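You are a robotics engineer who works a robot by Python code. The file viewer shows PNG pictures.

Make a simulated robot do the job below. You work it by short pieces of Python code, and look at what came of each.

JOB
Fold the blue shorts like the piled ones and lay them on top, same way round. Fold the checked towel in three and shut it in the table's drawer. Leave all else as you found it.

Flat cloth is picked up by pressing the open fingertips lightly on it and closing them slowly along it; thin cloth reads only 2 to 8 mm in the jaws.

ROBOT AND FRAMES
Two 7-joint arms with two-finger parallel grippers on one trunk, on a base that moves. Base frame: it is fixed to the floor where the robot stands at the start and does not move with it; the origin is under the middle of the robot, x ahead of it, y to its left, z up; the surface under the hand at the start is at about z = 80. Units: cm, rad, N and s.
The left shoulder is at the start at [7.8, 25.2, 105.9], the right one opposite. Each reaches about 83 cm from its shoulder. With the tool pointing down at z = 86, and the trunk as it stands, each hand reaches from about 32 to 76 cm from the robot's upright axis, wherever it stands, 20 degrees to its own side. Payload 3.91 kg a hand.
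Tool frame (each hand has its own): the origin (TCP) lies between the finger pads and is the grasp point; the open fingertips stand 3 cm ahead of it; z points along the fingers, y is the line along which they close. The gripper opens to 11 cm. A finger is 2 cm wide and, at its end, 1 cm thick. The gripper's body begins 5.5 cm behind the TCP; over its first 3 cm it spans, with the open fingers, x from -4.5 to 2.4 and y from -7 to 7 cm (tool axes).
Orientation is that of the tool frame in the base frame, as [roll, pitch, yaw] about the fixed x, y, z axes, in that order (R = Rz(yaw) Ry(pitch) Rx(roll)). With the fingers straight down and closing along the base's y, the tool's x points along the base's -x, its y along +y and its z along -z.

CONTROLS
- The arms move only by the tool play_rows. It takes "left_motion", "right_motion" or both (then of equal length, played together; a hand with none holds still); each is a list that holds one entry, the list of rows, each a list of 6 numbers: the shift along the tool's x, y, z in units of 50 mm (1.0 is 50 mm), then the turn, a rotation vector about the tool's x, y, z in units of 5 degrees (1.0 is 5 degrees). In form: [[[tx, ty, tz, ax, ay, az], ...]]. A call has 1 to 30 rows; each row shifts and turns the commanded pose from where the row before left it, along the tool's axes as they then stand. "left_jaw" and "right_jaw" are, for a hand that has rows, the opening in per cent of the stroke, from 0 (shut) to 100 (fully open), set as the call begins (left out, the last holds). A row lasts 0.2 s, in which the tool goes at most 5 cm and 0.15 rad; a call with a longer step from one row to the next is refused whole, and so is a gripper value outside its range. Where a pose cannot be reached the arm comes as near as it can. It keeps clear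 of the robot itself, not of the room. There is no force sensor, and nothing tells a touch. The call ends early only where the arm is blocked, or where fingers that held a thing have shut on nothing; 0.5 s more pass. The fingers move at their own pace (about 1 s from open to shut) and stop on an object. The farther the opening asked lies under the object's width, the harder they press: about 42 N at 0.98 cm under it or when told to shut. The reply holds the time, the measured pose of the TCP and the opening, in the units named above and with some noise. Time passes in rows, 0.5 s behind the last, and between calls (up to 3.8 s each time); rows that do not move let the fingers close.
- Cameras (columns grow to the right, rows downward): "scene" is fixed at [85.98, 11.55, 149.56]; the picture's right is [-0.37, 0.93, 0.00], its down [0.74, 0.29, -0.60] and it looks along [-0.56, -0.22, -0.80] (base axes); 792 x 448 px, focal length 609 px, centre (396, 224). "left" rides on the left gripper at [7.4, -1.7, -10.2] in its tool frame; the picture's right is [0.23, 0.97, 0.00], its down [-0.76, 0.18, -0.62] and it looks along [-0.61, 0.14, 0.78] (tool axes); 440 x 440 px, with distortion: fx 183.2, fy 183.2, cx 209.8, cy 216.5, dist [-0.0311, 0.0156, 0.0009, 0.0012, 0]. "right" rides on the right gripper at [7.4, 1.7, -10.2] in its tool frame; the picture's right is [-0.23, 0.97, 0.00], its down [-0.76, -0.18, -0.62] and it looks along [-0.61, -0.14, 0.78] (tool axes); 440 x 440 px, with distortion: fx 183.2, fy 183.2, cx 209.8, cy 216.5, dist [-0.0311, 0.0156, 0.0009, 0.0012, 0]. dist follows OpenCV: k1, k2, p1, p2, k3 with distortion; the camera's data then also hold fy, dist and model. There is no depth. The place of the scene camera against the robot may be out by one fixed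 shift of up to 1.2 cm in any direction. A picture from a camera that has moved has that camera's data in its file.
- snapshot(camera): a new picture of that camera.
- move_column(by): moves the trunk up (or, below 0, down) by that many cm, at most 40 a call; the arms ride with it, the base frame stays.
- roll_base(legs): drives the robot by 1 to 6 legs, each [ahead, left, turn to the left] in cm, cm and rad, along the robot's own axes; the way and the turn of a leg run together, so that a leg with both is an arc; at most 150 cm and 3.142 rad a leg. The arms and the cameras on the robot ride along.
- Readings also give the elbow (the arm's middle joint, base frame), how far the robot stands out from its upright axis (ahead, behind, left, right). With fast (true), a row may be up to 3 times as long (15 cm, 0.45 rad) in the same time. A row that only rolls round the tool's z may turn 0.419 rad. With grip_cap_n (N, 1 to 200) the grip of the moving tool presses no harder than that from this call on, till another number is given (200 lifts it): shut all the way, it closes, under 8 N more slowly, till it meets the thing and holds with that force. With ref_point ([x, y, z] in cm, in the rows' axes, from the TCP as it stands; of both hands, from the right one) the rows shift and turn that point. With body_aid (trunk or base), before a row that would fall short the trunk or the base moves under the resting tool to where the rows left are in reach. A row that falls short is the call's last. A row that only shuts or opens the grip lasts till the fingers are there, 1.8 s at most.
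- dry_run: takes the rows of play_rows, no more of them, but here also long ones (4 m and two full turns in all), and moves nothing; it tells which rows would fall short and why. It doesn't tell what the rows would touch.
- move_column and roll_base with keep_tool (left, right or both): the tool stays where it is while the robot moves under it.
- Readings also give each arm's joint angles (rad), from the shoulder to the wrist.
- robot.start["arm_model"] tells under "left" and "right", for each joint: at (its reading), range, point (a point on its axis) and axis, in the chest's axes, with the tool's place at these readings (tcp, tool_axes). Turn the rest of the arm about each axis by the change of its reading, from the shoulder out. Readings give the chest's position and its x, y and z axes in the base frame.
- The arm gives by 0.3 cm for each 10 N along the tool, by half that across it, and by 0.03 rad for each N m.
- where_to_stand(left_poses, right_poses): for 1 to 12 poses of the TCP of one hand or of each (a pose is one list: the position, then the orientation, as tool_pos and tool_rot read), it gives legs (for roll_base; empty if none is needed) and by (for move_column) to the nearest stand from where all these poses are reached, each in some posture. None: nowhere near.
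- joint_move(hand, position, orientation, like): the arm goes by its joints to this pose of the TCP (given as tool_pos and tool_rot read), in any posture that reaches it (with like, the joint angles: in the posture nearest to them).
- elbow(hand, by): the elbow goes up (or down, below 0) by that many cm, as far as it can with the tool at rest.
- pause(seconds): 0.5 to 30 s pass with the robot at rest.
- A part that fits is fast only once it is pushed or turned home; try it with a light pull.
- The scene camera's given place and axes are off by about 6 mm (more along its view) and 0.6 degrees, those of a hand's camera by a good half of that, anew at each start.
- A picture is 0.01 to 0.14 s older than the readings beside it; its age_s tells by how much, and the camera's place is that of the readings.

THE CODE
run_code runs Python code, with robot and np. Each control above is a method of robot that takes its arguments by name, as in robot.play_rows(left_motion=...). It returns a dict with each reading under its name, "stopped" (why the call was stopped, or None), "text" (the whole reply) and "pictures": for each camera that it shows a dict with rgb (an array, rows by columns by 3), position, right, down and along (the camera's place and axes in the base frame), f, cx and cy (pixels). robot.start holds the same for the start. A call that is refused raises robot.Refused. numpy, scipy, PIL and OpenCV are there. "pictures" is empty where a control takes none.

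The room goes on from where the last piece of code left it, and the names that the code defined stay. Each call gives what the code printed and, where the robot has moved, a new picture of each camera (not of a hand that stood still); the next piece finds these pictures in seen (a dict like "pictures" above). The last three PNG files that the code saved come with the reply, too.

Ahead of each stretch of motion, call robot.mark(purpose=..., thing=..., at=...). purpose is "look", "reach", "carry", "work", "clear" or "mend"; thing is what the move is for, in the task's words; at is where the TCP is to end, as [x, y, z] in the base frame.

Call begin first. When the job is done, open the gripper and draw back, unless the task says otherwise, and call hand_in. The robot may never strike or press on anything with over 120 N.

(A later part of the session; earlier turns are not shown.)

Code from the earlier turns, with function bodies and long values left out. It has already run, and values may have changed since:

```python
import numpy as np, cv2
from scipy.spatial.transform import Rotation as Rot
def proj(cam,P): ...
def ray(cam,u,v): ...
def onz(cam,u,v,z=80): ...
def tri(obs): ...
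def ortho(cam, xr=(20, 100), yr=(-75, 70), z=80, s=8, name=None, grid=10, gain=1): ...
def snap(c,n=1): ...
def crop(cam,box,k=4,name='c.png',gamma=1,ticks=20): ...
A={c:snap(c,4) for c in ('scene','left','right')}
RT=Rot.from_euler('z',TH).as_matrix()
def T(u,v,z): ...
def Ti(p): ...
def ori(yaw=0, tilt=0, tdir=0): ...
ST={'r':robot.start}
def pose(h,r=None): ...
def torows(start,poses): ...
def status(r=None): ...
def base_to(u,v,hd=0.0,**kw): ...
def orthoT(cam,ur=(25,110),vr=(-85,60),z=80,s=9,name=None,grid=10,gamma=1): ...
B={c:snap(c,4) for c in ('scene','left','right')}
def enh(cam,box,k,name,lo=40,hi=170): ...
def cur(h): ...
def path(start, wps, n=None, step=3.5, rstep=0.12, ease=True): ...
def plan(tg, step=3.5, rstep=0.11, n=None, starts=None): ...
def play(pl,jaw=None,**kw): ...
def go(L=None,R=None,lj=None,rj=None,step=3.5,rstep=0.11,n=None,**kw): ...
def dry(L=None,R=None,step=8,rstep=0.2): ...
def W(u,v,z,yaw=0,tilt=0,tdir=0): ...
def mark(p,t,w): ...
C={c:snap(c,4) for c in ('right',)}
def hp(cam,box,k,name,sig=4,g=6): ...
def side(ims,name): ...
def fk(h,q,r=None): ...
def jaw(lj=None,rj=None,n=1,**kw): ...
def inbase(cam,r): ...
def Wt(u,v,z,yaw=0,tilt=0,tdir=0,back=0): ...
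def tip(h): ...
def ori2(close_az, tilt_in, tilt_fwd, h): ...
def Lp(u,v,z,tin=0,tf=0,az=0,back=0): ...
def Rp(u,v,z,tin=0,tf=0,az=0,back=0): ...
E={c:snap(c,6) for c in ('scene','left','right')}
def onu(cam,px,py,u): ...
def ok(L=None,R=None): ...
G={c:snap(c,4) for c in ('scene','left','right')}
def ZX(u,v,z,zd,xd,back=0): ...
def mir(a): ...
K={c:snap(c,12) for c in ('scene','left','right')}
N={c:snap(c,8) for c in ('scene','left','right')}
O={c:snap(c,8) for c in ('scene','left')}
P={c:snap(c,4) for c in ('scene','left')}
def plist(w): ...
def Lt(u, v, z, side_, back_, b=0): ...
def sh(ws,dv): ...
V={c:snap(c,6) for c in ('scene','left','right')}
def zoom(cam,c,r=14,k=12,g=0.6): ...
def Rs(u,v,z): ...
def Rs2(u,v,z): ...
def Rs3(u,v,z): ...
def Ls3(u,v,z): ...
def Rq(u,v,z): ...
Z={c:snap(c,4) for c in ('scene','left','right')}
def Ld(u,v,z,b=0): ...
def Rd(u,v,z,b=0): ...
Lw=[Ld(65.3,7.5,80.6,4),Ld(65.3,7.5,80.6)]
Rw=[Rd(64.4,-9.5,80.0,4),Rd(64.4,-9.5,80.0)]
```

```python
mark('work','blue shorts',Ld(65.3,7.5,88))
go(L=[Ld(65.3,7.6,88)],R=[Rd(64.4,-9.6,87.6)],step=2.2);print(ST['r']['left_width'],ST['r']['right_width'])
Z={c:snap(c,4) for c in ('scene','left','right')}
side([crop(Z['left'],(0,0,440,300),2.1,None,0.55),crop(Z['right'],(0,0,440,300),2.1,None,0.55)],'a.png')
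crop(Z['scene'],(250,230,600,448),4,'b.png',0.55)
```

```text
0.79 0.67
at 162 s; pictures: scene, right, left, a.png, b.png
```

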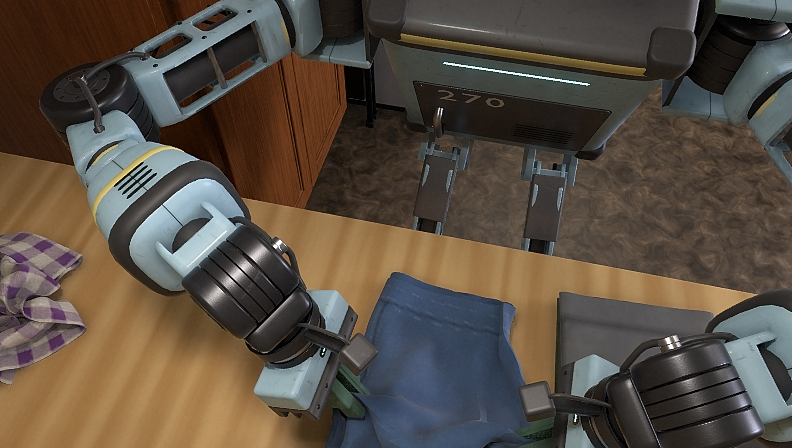

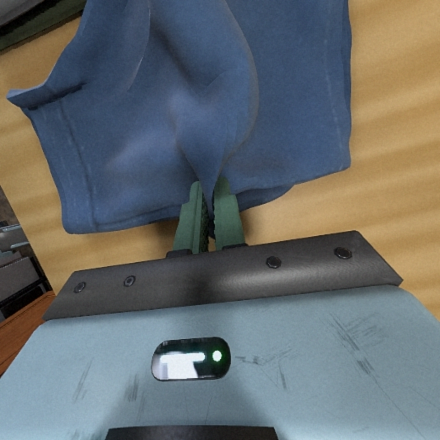

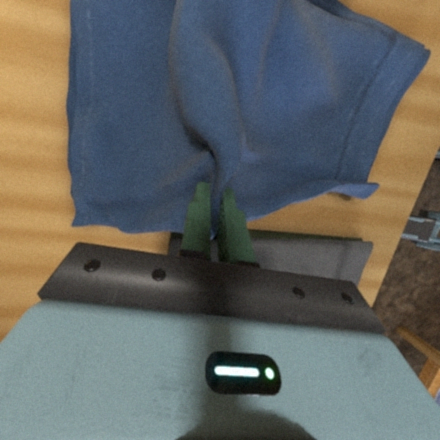

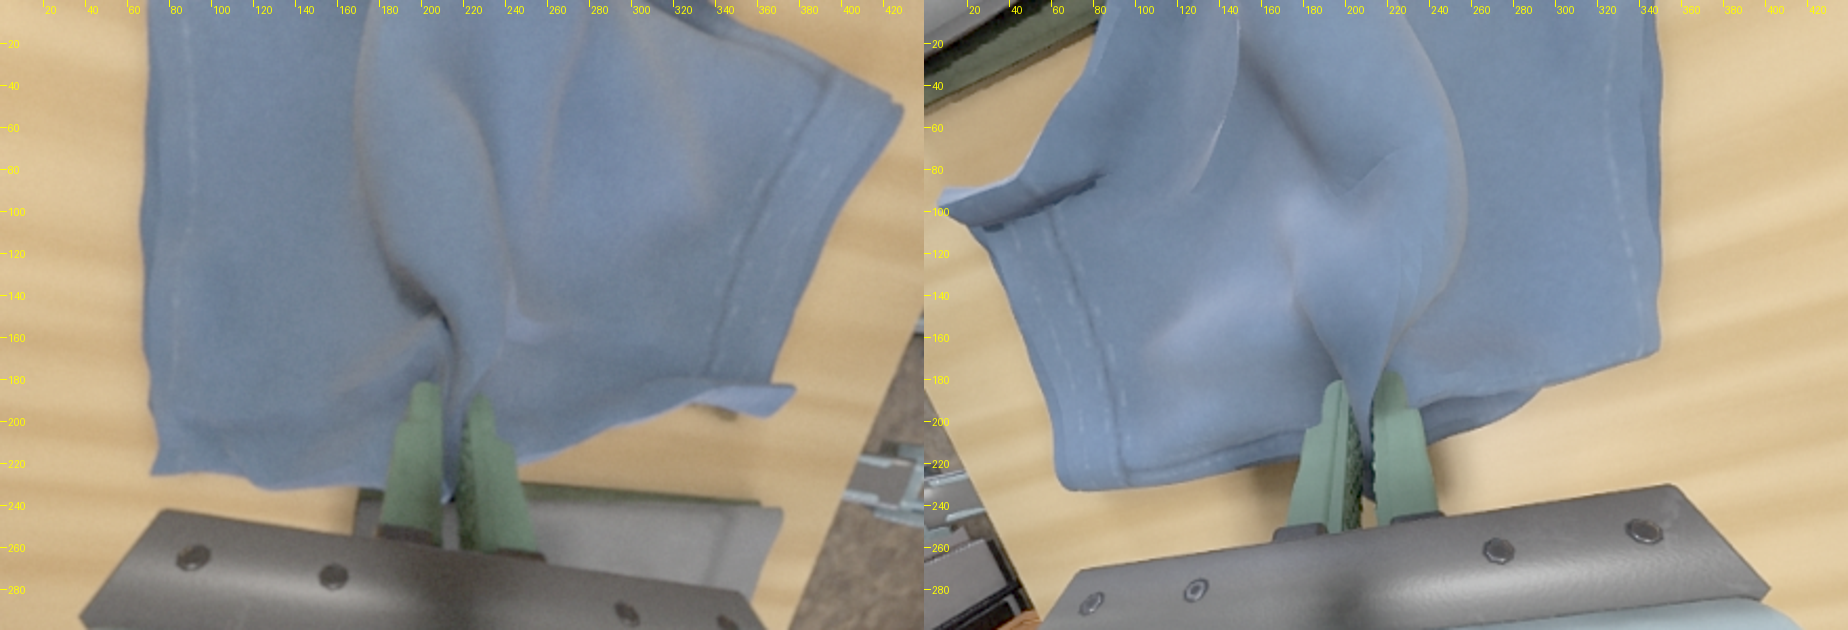

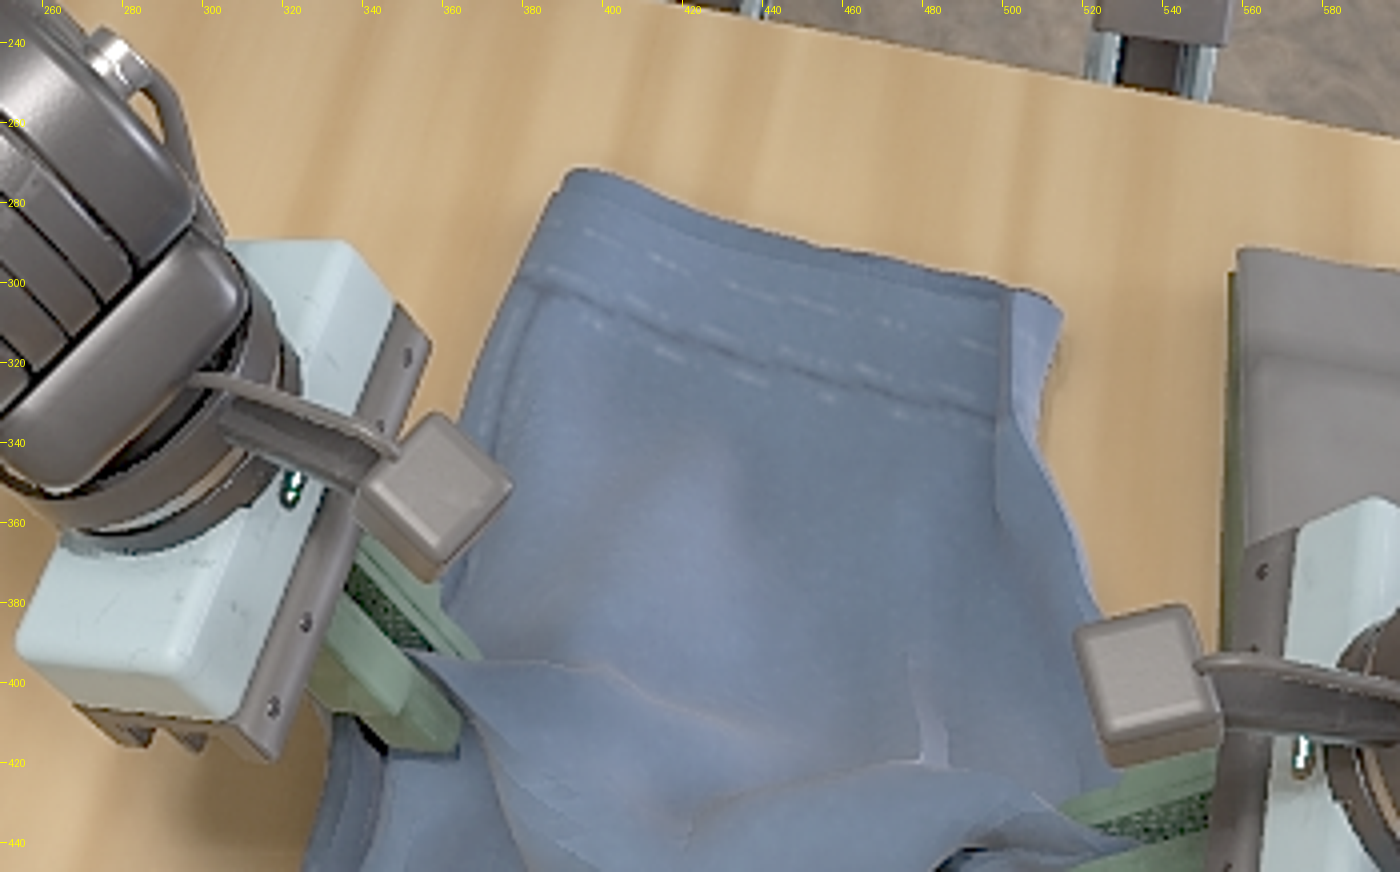

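```python
go(L=[Ld(65.3,7.9,94)],R=[Rd(64.4,-9.9,93.6)],step=2.2);print(ST['r']['left_width'],ST['r']['right_width'])
Z={c:snap(c,4) for c in ('scene','left','right')}
side([crop(Z['left'],(0,0,440,300),2.1,None,0.55),crop(Z['right'],(0,0,440,300),2.1,None,0.55)],'a.png')
crop(Z['scene'],(250,230,600,448),4,'b.png',0.55)
```

```text
0.79 0.67
at 164 s; pictures: scene, right, left, a.png, b.png
```

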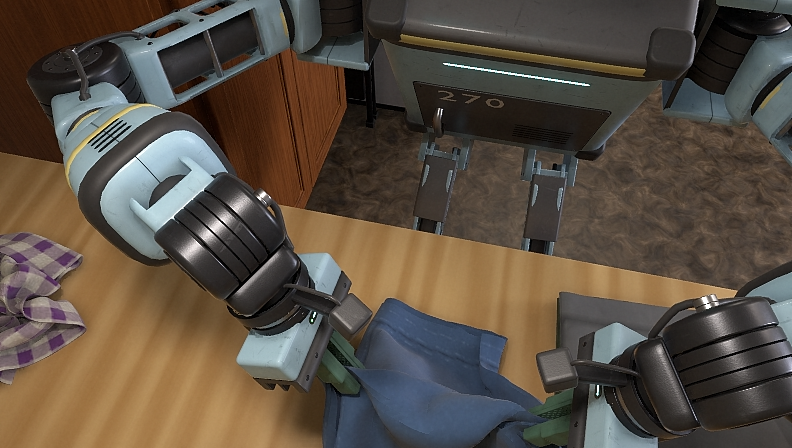

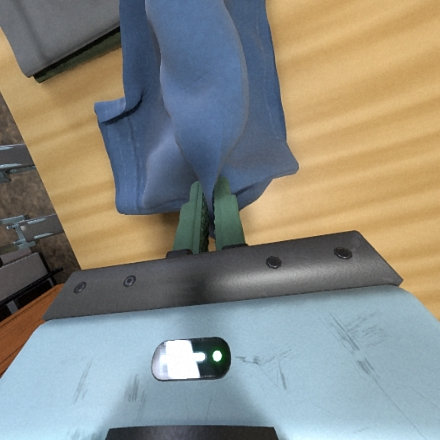

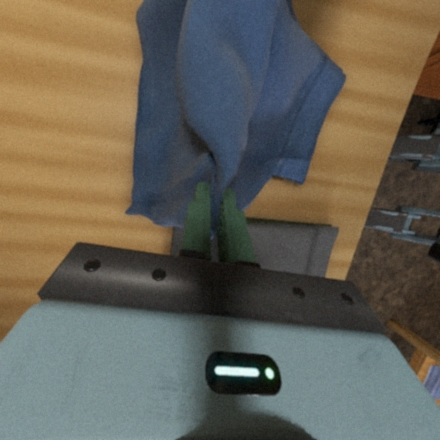

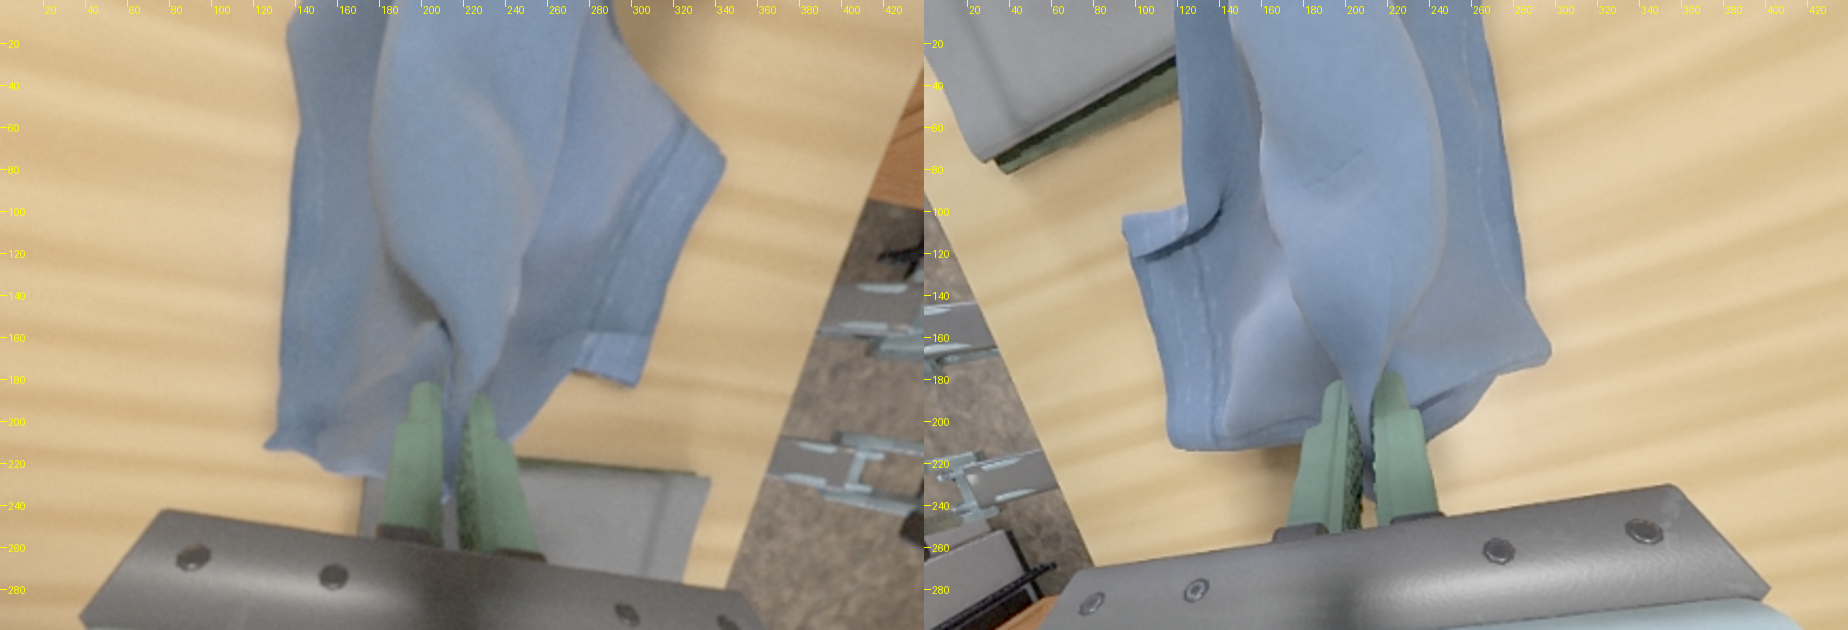

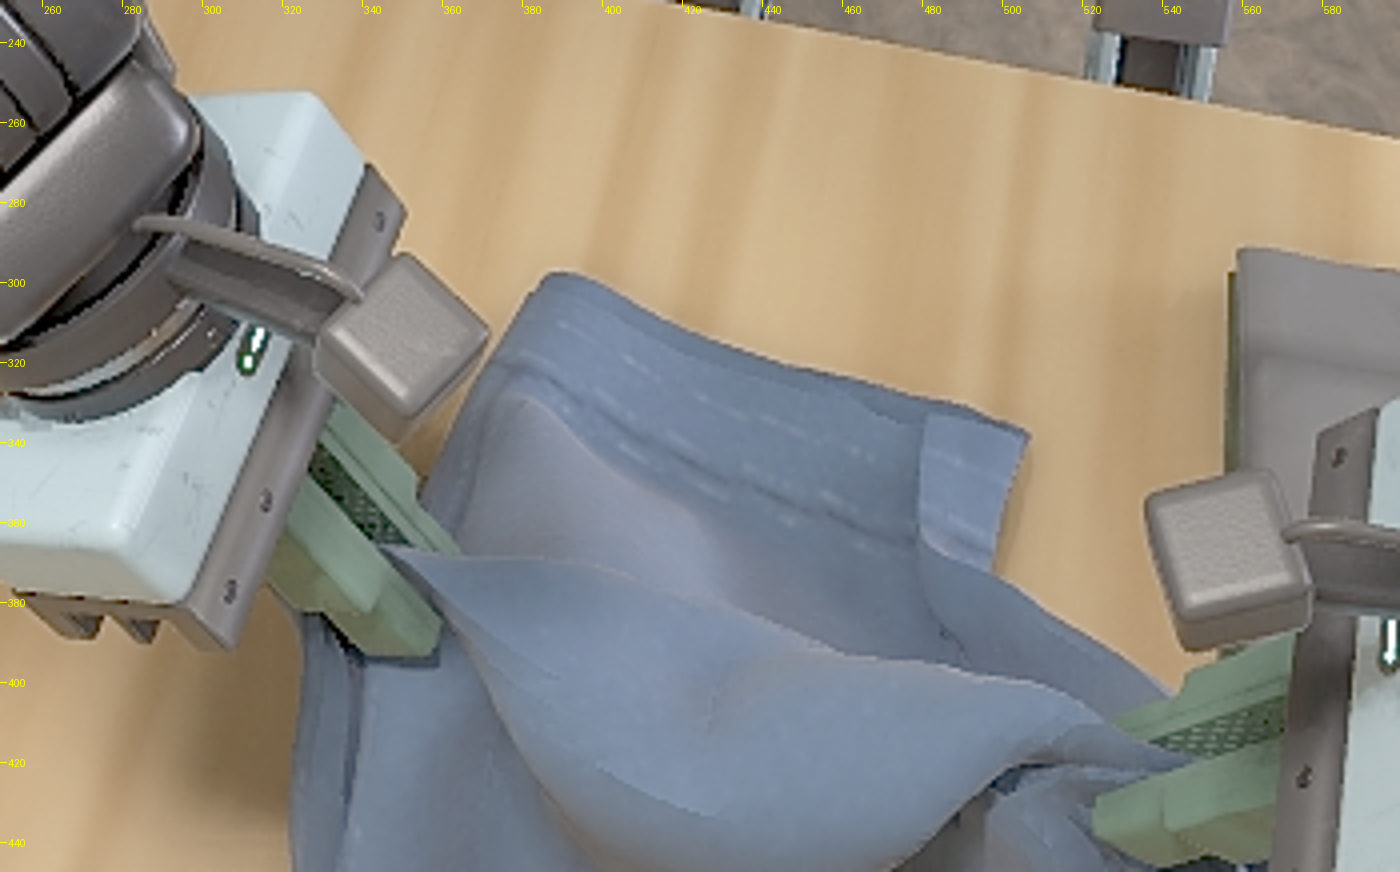

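```python
print('chair foot',Ti(onz(G['left'],310,259,0)).round(0),Ti(onz(G['left'],365,260,0)).round(0),'scene',Ti(onz(E['scene'],782,112,0)).round(0))
a=orthoT(G['left'],(-90,60),(-60,140),0,4,None,20,0.6);b=orthoT(A['right'],(-90,60),(-60,140),0,4,None,20,0.6)
side([a,b],'a.png')
a=orthoT(E['scene'],(-90,60),(-60,140),0,4,None,20,0.6);b=orthoT(O['left'],(-90,60),(-60,140),0,4,None,20,0.6)
side([a,b],'b.png')
```

```text
chair foot [-114.  101.    0.] [-211.  108.    0.] scene [-104.   96.    0.]
at 164 s; pictures: a.png, b.png
```

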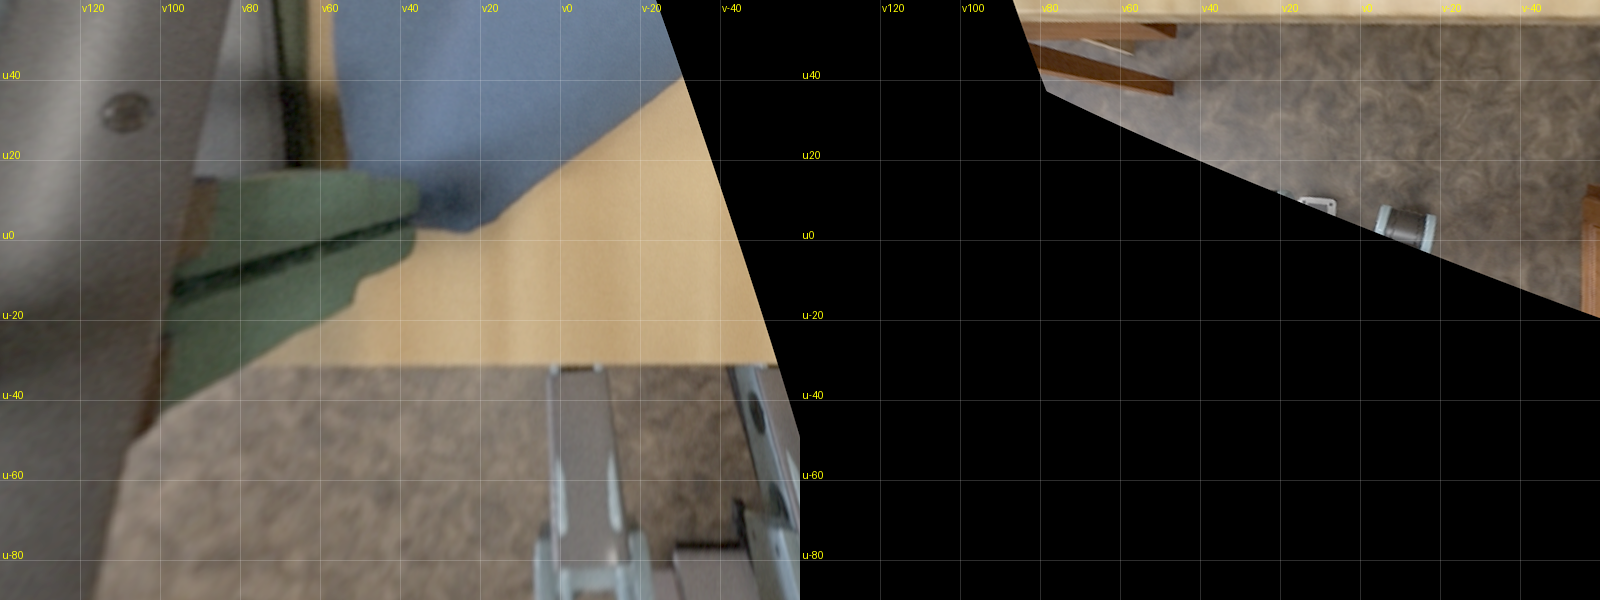

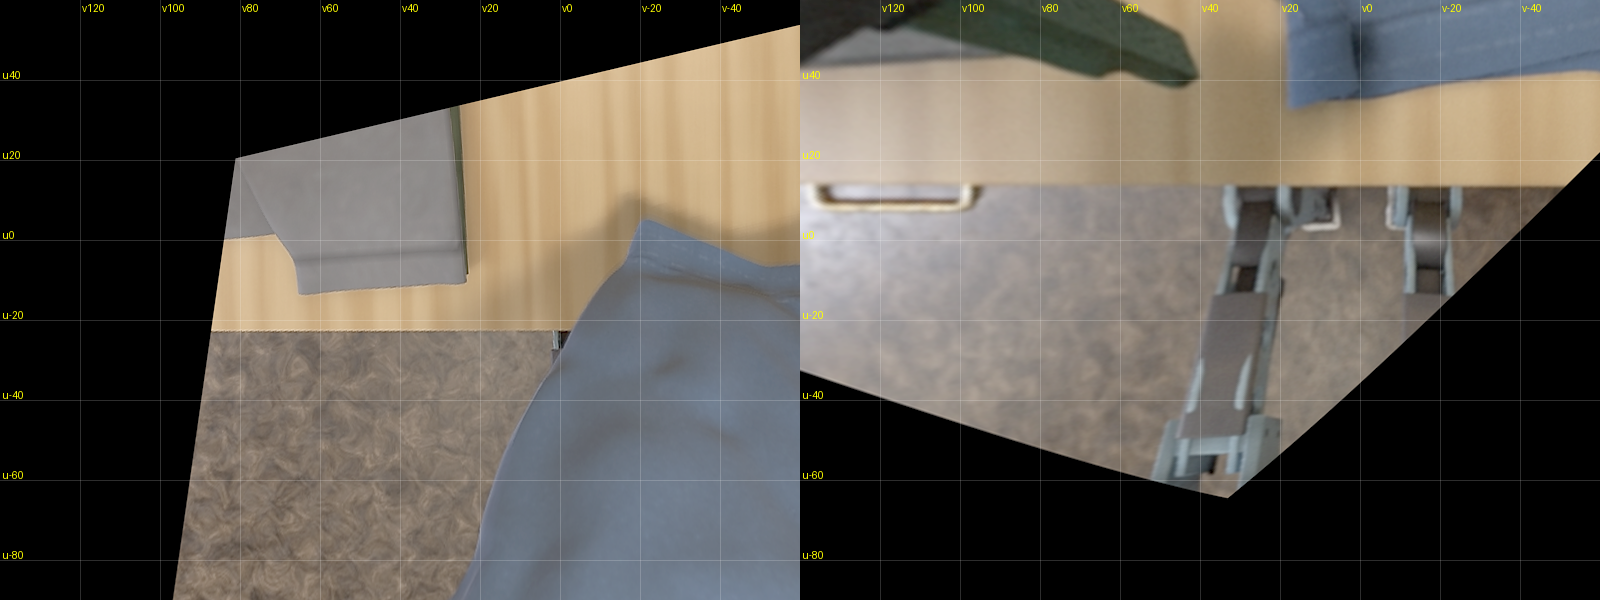

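```python
side([crop(c,(300,120,440,400),3,None,0.5) for c in (A['left'],B['left'],C['left'],V['left'])],'a.png')
side([crop(K['left'],(280,130,440,400),3,None,0.5),crop(N['left'],(0,100,160,340),3,None,0.5),crop(V['right'],(0,200,120,400),3,None,0.5),crop(P['left'],(300,80,440,400),3,None,0.5)],'b.png')
```

```text
at 164 s; pictures: a.png, b.png
```

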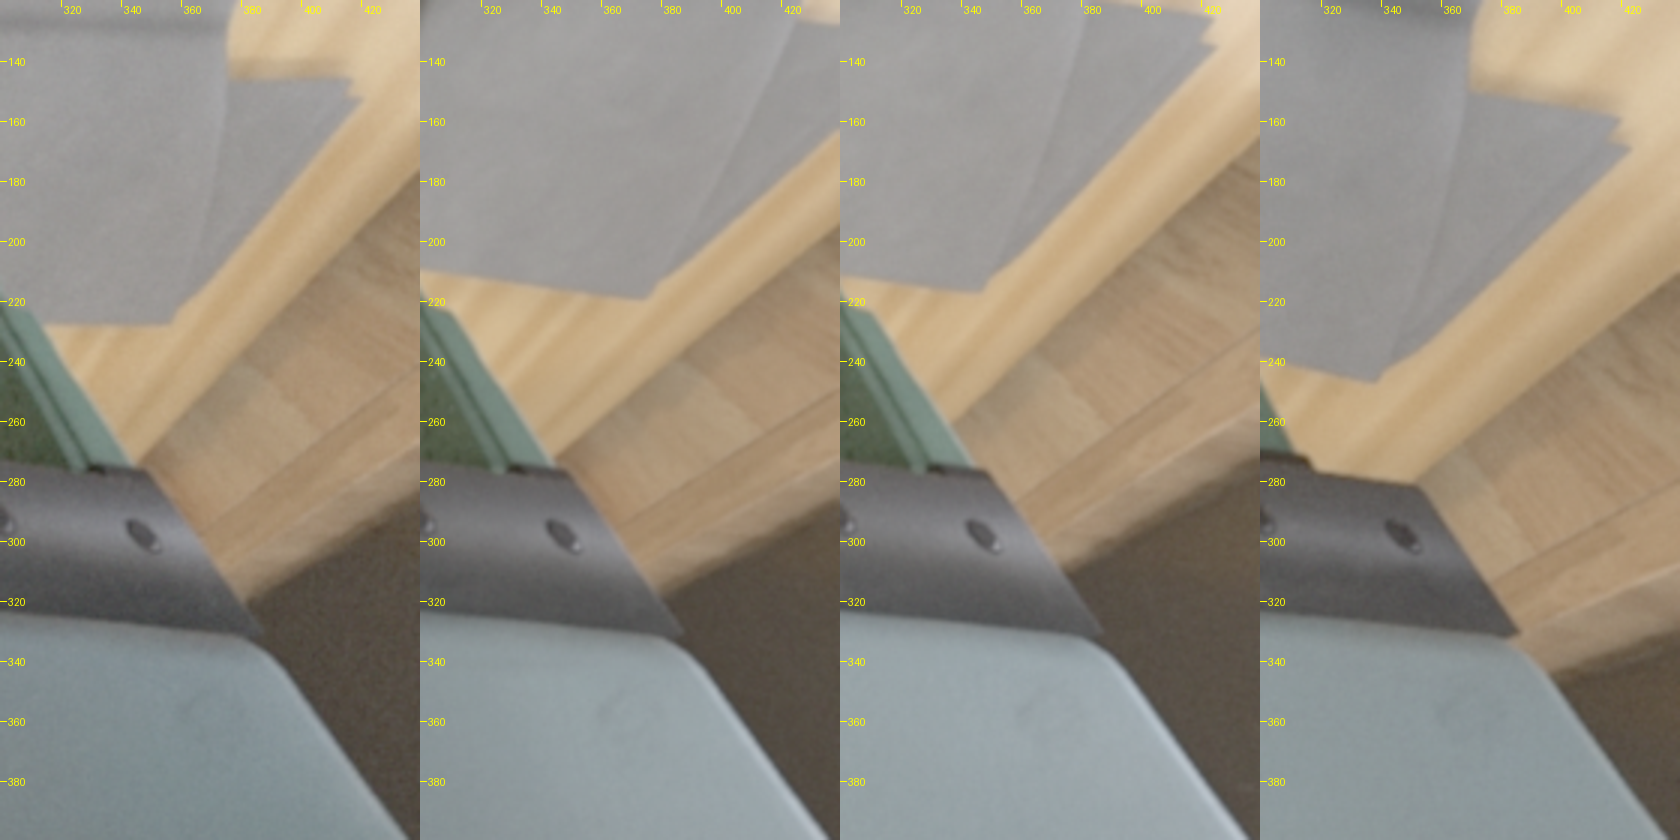

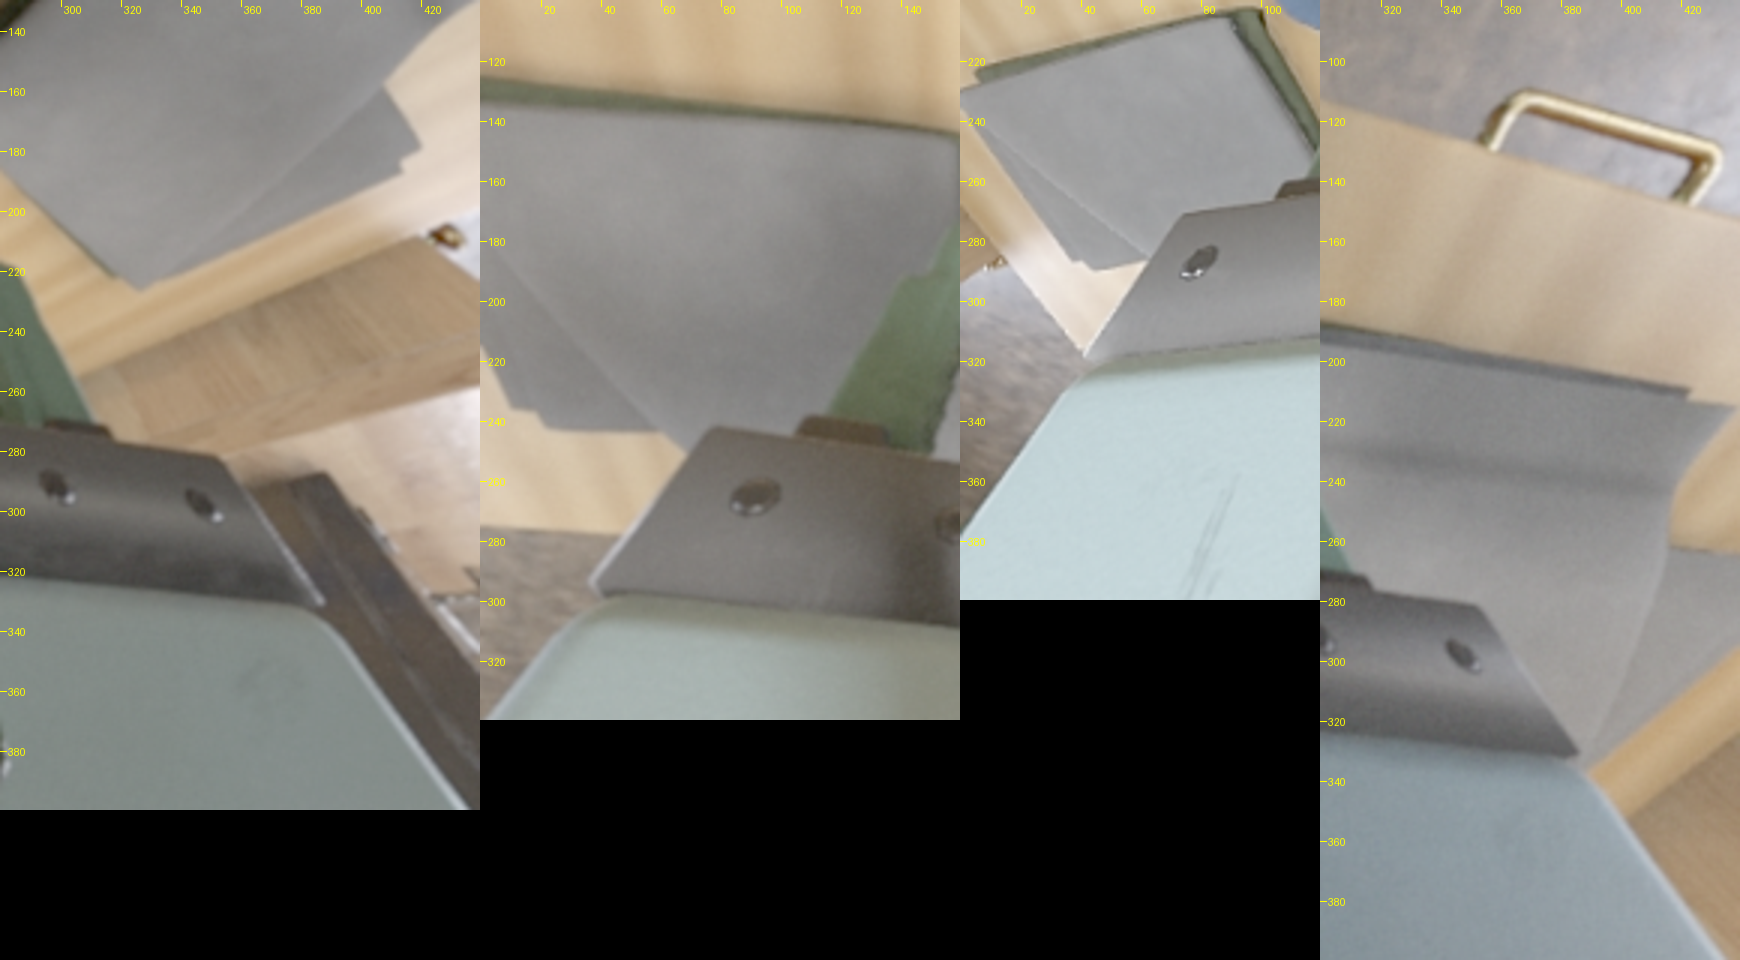

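```python
obs=[(A['left'],410,301),(C['left'],410,290),(V['left'],420,335),(K['left'],400,270),(B['left'],410,298)]
Aa=[];bb=[]
for c,x,y in obs:
    o=Ti(c['position']);d=Ti(ray(c,x,y));print(o.round(1),d.round(3),'slope',round(d[2]/d[1],4))
    Aa.append([d[2],-d[1]]);bb.append(d[2]*o[1]-d[1]*o[2])
print('top edge v,z',np.linalg.lstsq(np.array(Aa),np.array(bb),rcond=None)[0])
def onv(cam,px,py,v):
    o=Ti(cam['position']);d=Ti(ray(cam,px,py));return o+d*(v-o[1])/d[1]
for v in (60,70,80,90): print(v,'front edge',onv(K['left'],420,208,v).round(0),onv(K['left'],440,222,v).round(0),'top',onv(K['left'],440,258,v).round(0),'dark',onv(K['left'],389,287,v).round(0),onv(K['left'],440,362,v).round(0))
print('knob',tri([(K['left'],428,208),(V['right'],11,287)]))
print(Ti(tri([(K['left'],428,208),(V['right'],11,287)])[0]))
```

```text
[ 39.9   2.2 116.6] [ 0.573  0.758 -0.311] slope -0.4107
[ 48.6   4.4 116.3] [ 0.43   0.834 -0.346] slope -0.4143
[ 44.5  12.7 115.4] [ 0.507  0.778 -0.371] slope -0.4764
[ 61.3  -3.2 118.7] [-0.03   0.914 -0.406] slope -0.4439
[ 49.4  -3.8 116.6] [ 0.443  0.838 -0.318] slope -0.38
top edge v,z [53.84980834 94.93354914]
60 front edge [46. 60. 76.] [46. 60. 82.] top [52. 60. 90.] dark [63. 60. 94.] [ 64.  60. 109.]
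70 front edge [44. 70. 70.] [44. 70. 76.] top [50. 70. 86.] dark [64. 70. 90.] [ 64.  70. 107.]
80 front edge [42. 80. 63.] [41. 80. 71.] top [49. 80. 82.] dark [64. 80. 86.] [ 65.  80. 105.]
90 front edge [39. 90. 56.] [39. 90. 65.] top [47. 90. 77.] dark [64. 90. 82.] [ 65.  90. 104.]
knob (array([33.08694128, 72.59220028, 72.45316214]), [0.25, 0.25])
[43.29577517 67.0063361  72.45316214]
at 164 s; pictures: none, as the robot has not moved
```

```python
PA=np.radians(3.7);RP=Rot.from_euler('z',PA).as_matrix()
def PP(h,s,z,tf,t=None,tin=25,back=0):
    t=(8.9 if h=='left' else -8.9) if t is None else t
    q=np.array([67.3,25.8,0])+RP@np.array([s,t,z]);R=RT@RP@RT.T@ori2(0,tin,tf,h)
    return (T(*q)-(3+back)*R[:,2],R)
mark('carry','blue shorts',PP('left',-3,86,-50))
Lw=[Ld(65,7.9,104),Lp(60,9,110.4,25,-12)];Rw=[Rd(64.4,-9.9,103.6),Rp(60,-8.8,110,25,-12)]
if ok(Lw,Rw):
    go(L=Lw,R=Rw,step=3)
    base_to(10.5,23.5)
status()
print(ok([PP('left',-23.5,108.4,-33),PP('left',-21,102.4,-38),PP('left',-12,93,-45),PP('left',-3,86,-50)],[PP('right',-23.5,108,-33),PP('right',-21,102,-38),PP('right',-12,92.6,-45),PP('right',-3,85.6,-50)]))
```

```text
left T [ 60.94  33.65 113.07] z [-0.19 -0.42 -0.89] y [-0.98  0.    0.21] w 0.77 elb [ 47.  62. 114.] q [ 2.38  0.5  -1.19  1.41 -1.01  1.8  -0.39]
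right T [ 60.99  13.37 112.69] z [-0.19  0.42 -0.89] y [ 0.98  0.   -0.21] w 0.67 elb [ 47. -16. 115.] q [ 2.41  0.51 -1.25  1.41 -0.98  1.76 -0.4 ]
t 168.6 base [10.3 23.3] 0.0 chest [ 16.4  23.3 107. ] out [60.0, 31.0, 46.0, 47.0] trunk [-32.2, 19.2] stopped None
True
at 169 s; pictures: scene, right, left
```

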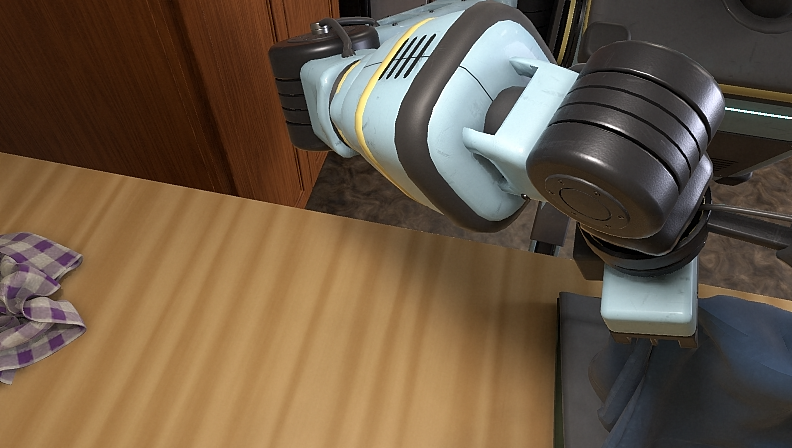

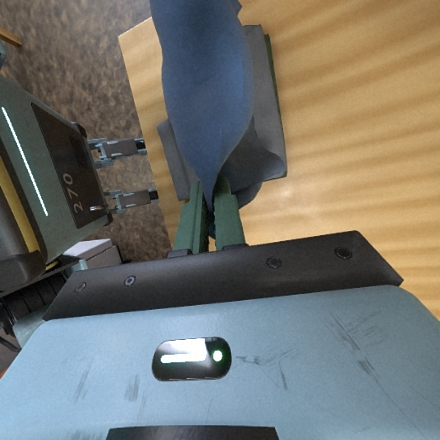

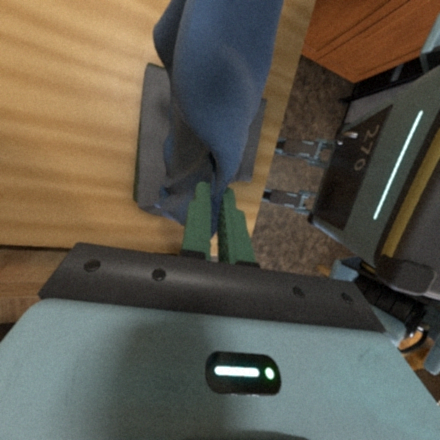

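```python
go(L=[PP('left',-23.5,108.4,-33)],R=[PP('right',-23.5,108,-33)],step=2.6);status()
Z={c:snap(c,4) for c in ('scene','left','right')}
side([crop(Z['left'],(60,0,380,300),2.6,None,0.5),crop(Z['right'],(60,0,380,300),2.6,None,0.5)],'a.png')
crop(Z['scene'],(500,100,792,448),3,'b.png',0.5)
```

```text
left T [ 44.65  34.48 110.66] z [-0.46 -0.45 -0.76] y [-0.84 -0.06  0.54] w 0.77 elb [ 44.  69. 111.] q [ 2.28  0.74 -1.13  1.96 -0.65  1.6   0.1 ]
right T [ 45.91  14.14 110.26] z [-0.52  0.39 -0.76] y [ 0.84  0.06 -0.54] w 0.65 elb [ 46. -20. 112.] q [ 2.31  0.64 -1.21  1.87 -0.63  1.64 -0.04]
t 173.1 base [10.3 23.3] 0.0 chest [ 16.4  23.3 107.1] out [51.0, 31.0, 53.0, 50.0] trunk [-32.2, 19.2] stopped None
at 177 s; pictures: scene, right, left, a.png, b.png
```

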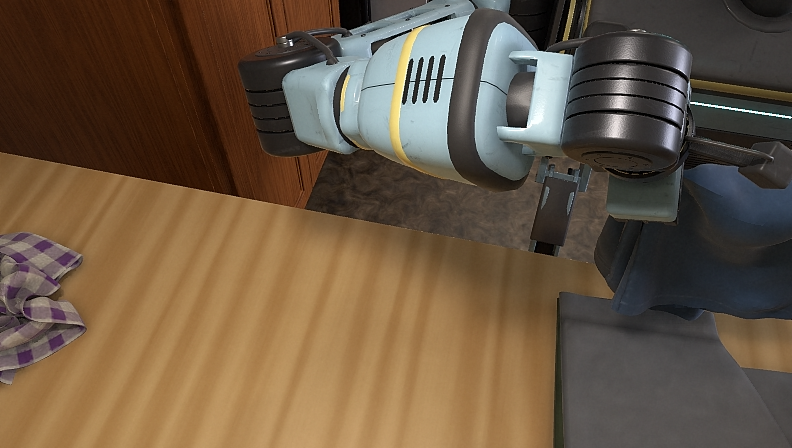

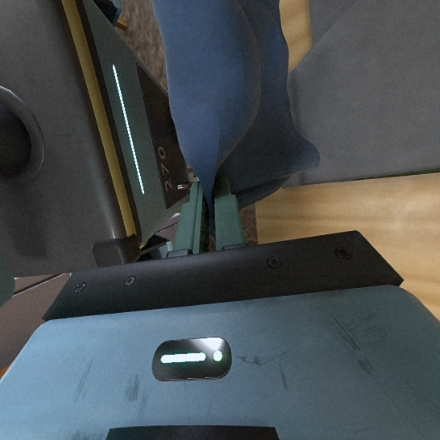

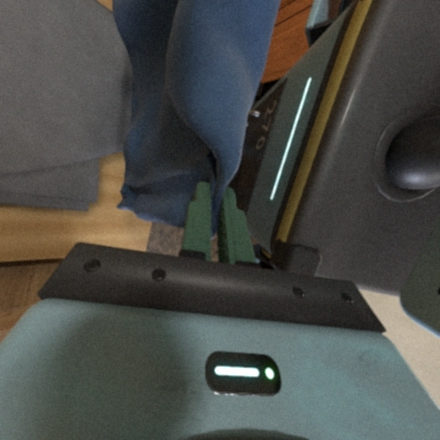

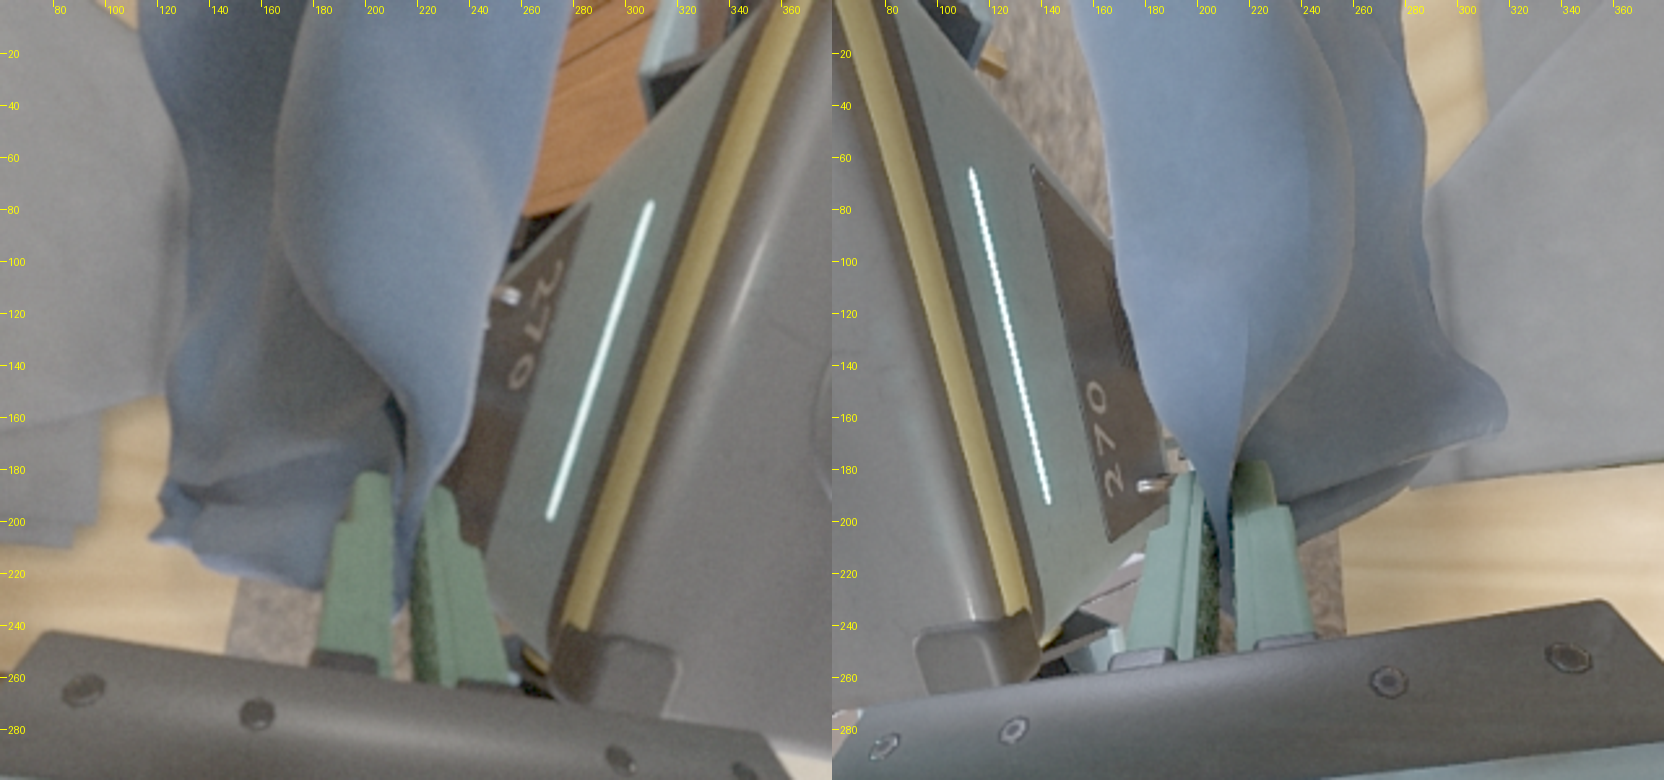

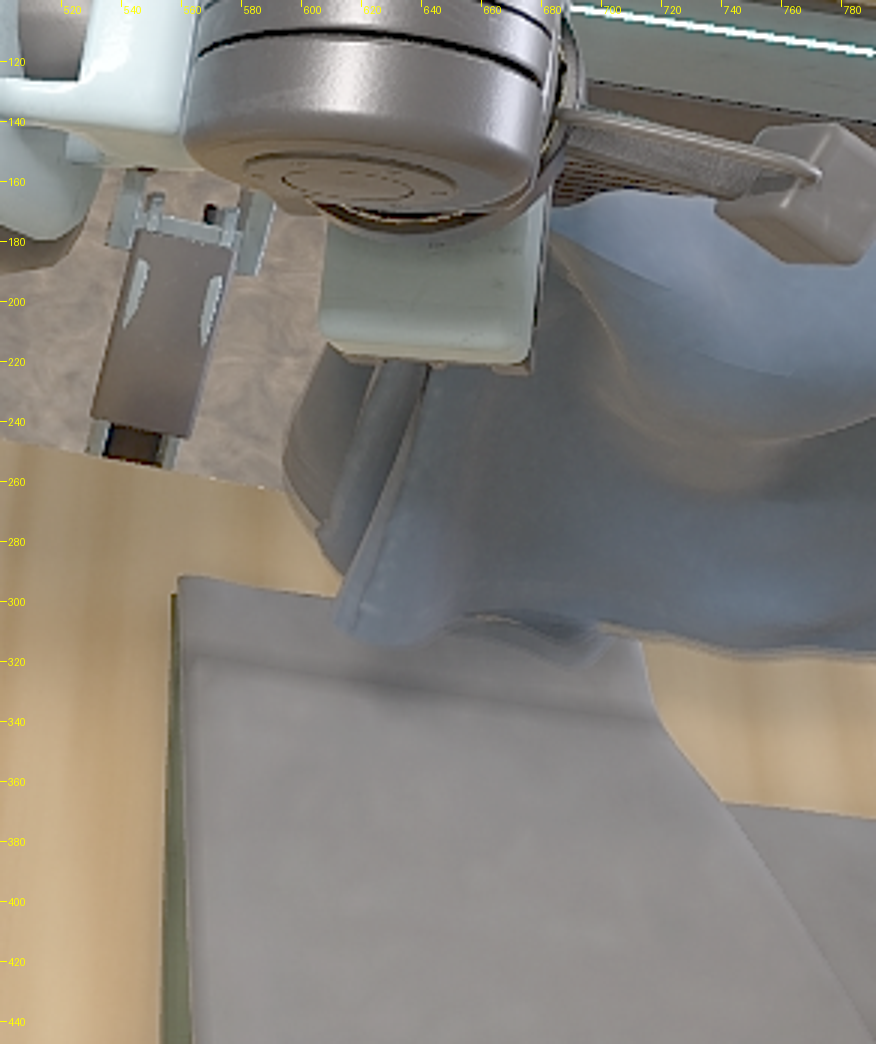

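```python
seq=[(-29,104.5,-38),(-26.3,99.8,-42),(-19.5,94.8,-46),(-11,89.8,-50),(-3.2,85.9,-50)]
Lw=[PP('left',s,z+0.4,tf) for s,z,tf in seq];Rw=[PP('right',s,z,tf) for s,z,tf in seq]
if ok(Lw,Rw):
    go(L=Lw,R=Rw,step=2.3)
status()
Z={c:snap(c,4) for c in ('scene','left','right')}
side([crop(Z['left'],(60,0,440,300),2.4,None,0.5),crop(Z['right'],(0,0,380,300),2.4,None,0.5)],'a.png')
orthoT(Z['scene'],(33,70),(0,45),84,20,'b.png',5,0.55)
```

```text
left T [65.51 35.79 88.07] z [-0.67 -0.46 -0.58] y [-0.64 -0.04  0.77] w 0.77 elb [ 50.  57. 100.] q [ 1.94  0.34 -1.37  0.86 -0.9   1.93 -0.63]
right T [66.79 15.5  87.67] z [-0.72  0.37 -0.59] y [ 0.64  0.04 -0.76] w 0.65 elb [ 51.  -1. 103.] q [ 2.06  0.06 -1.71  0.48 -0.71  2.01 -0.9 ]
t 181.0 base [10.3 23.3] 0.0 chest [ 16.4  23.3 107. ] out [76.0, 31.0, 41.0, 32.0] trunk [-32.2, 19.2] stopped None
at 181 s; pictures: scene, right, left, a.png, b.png
```

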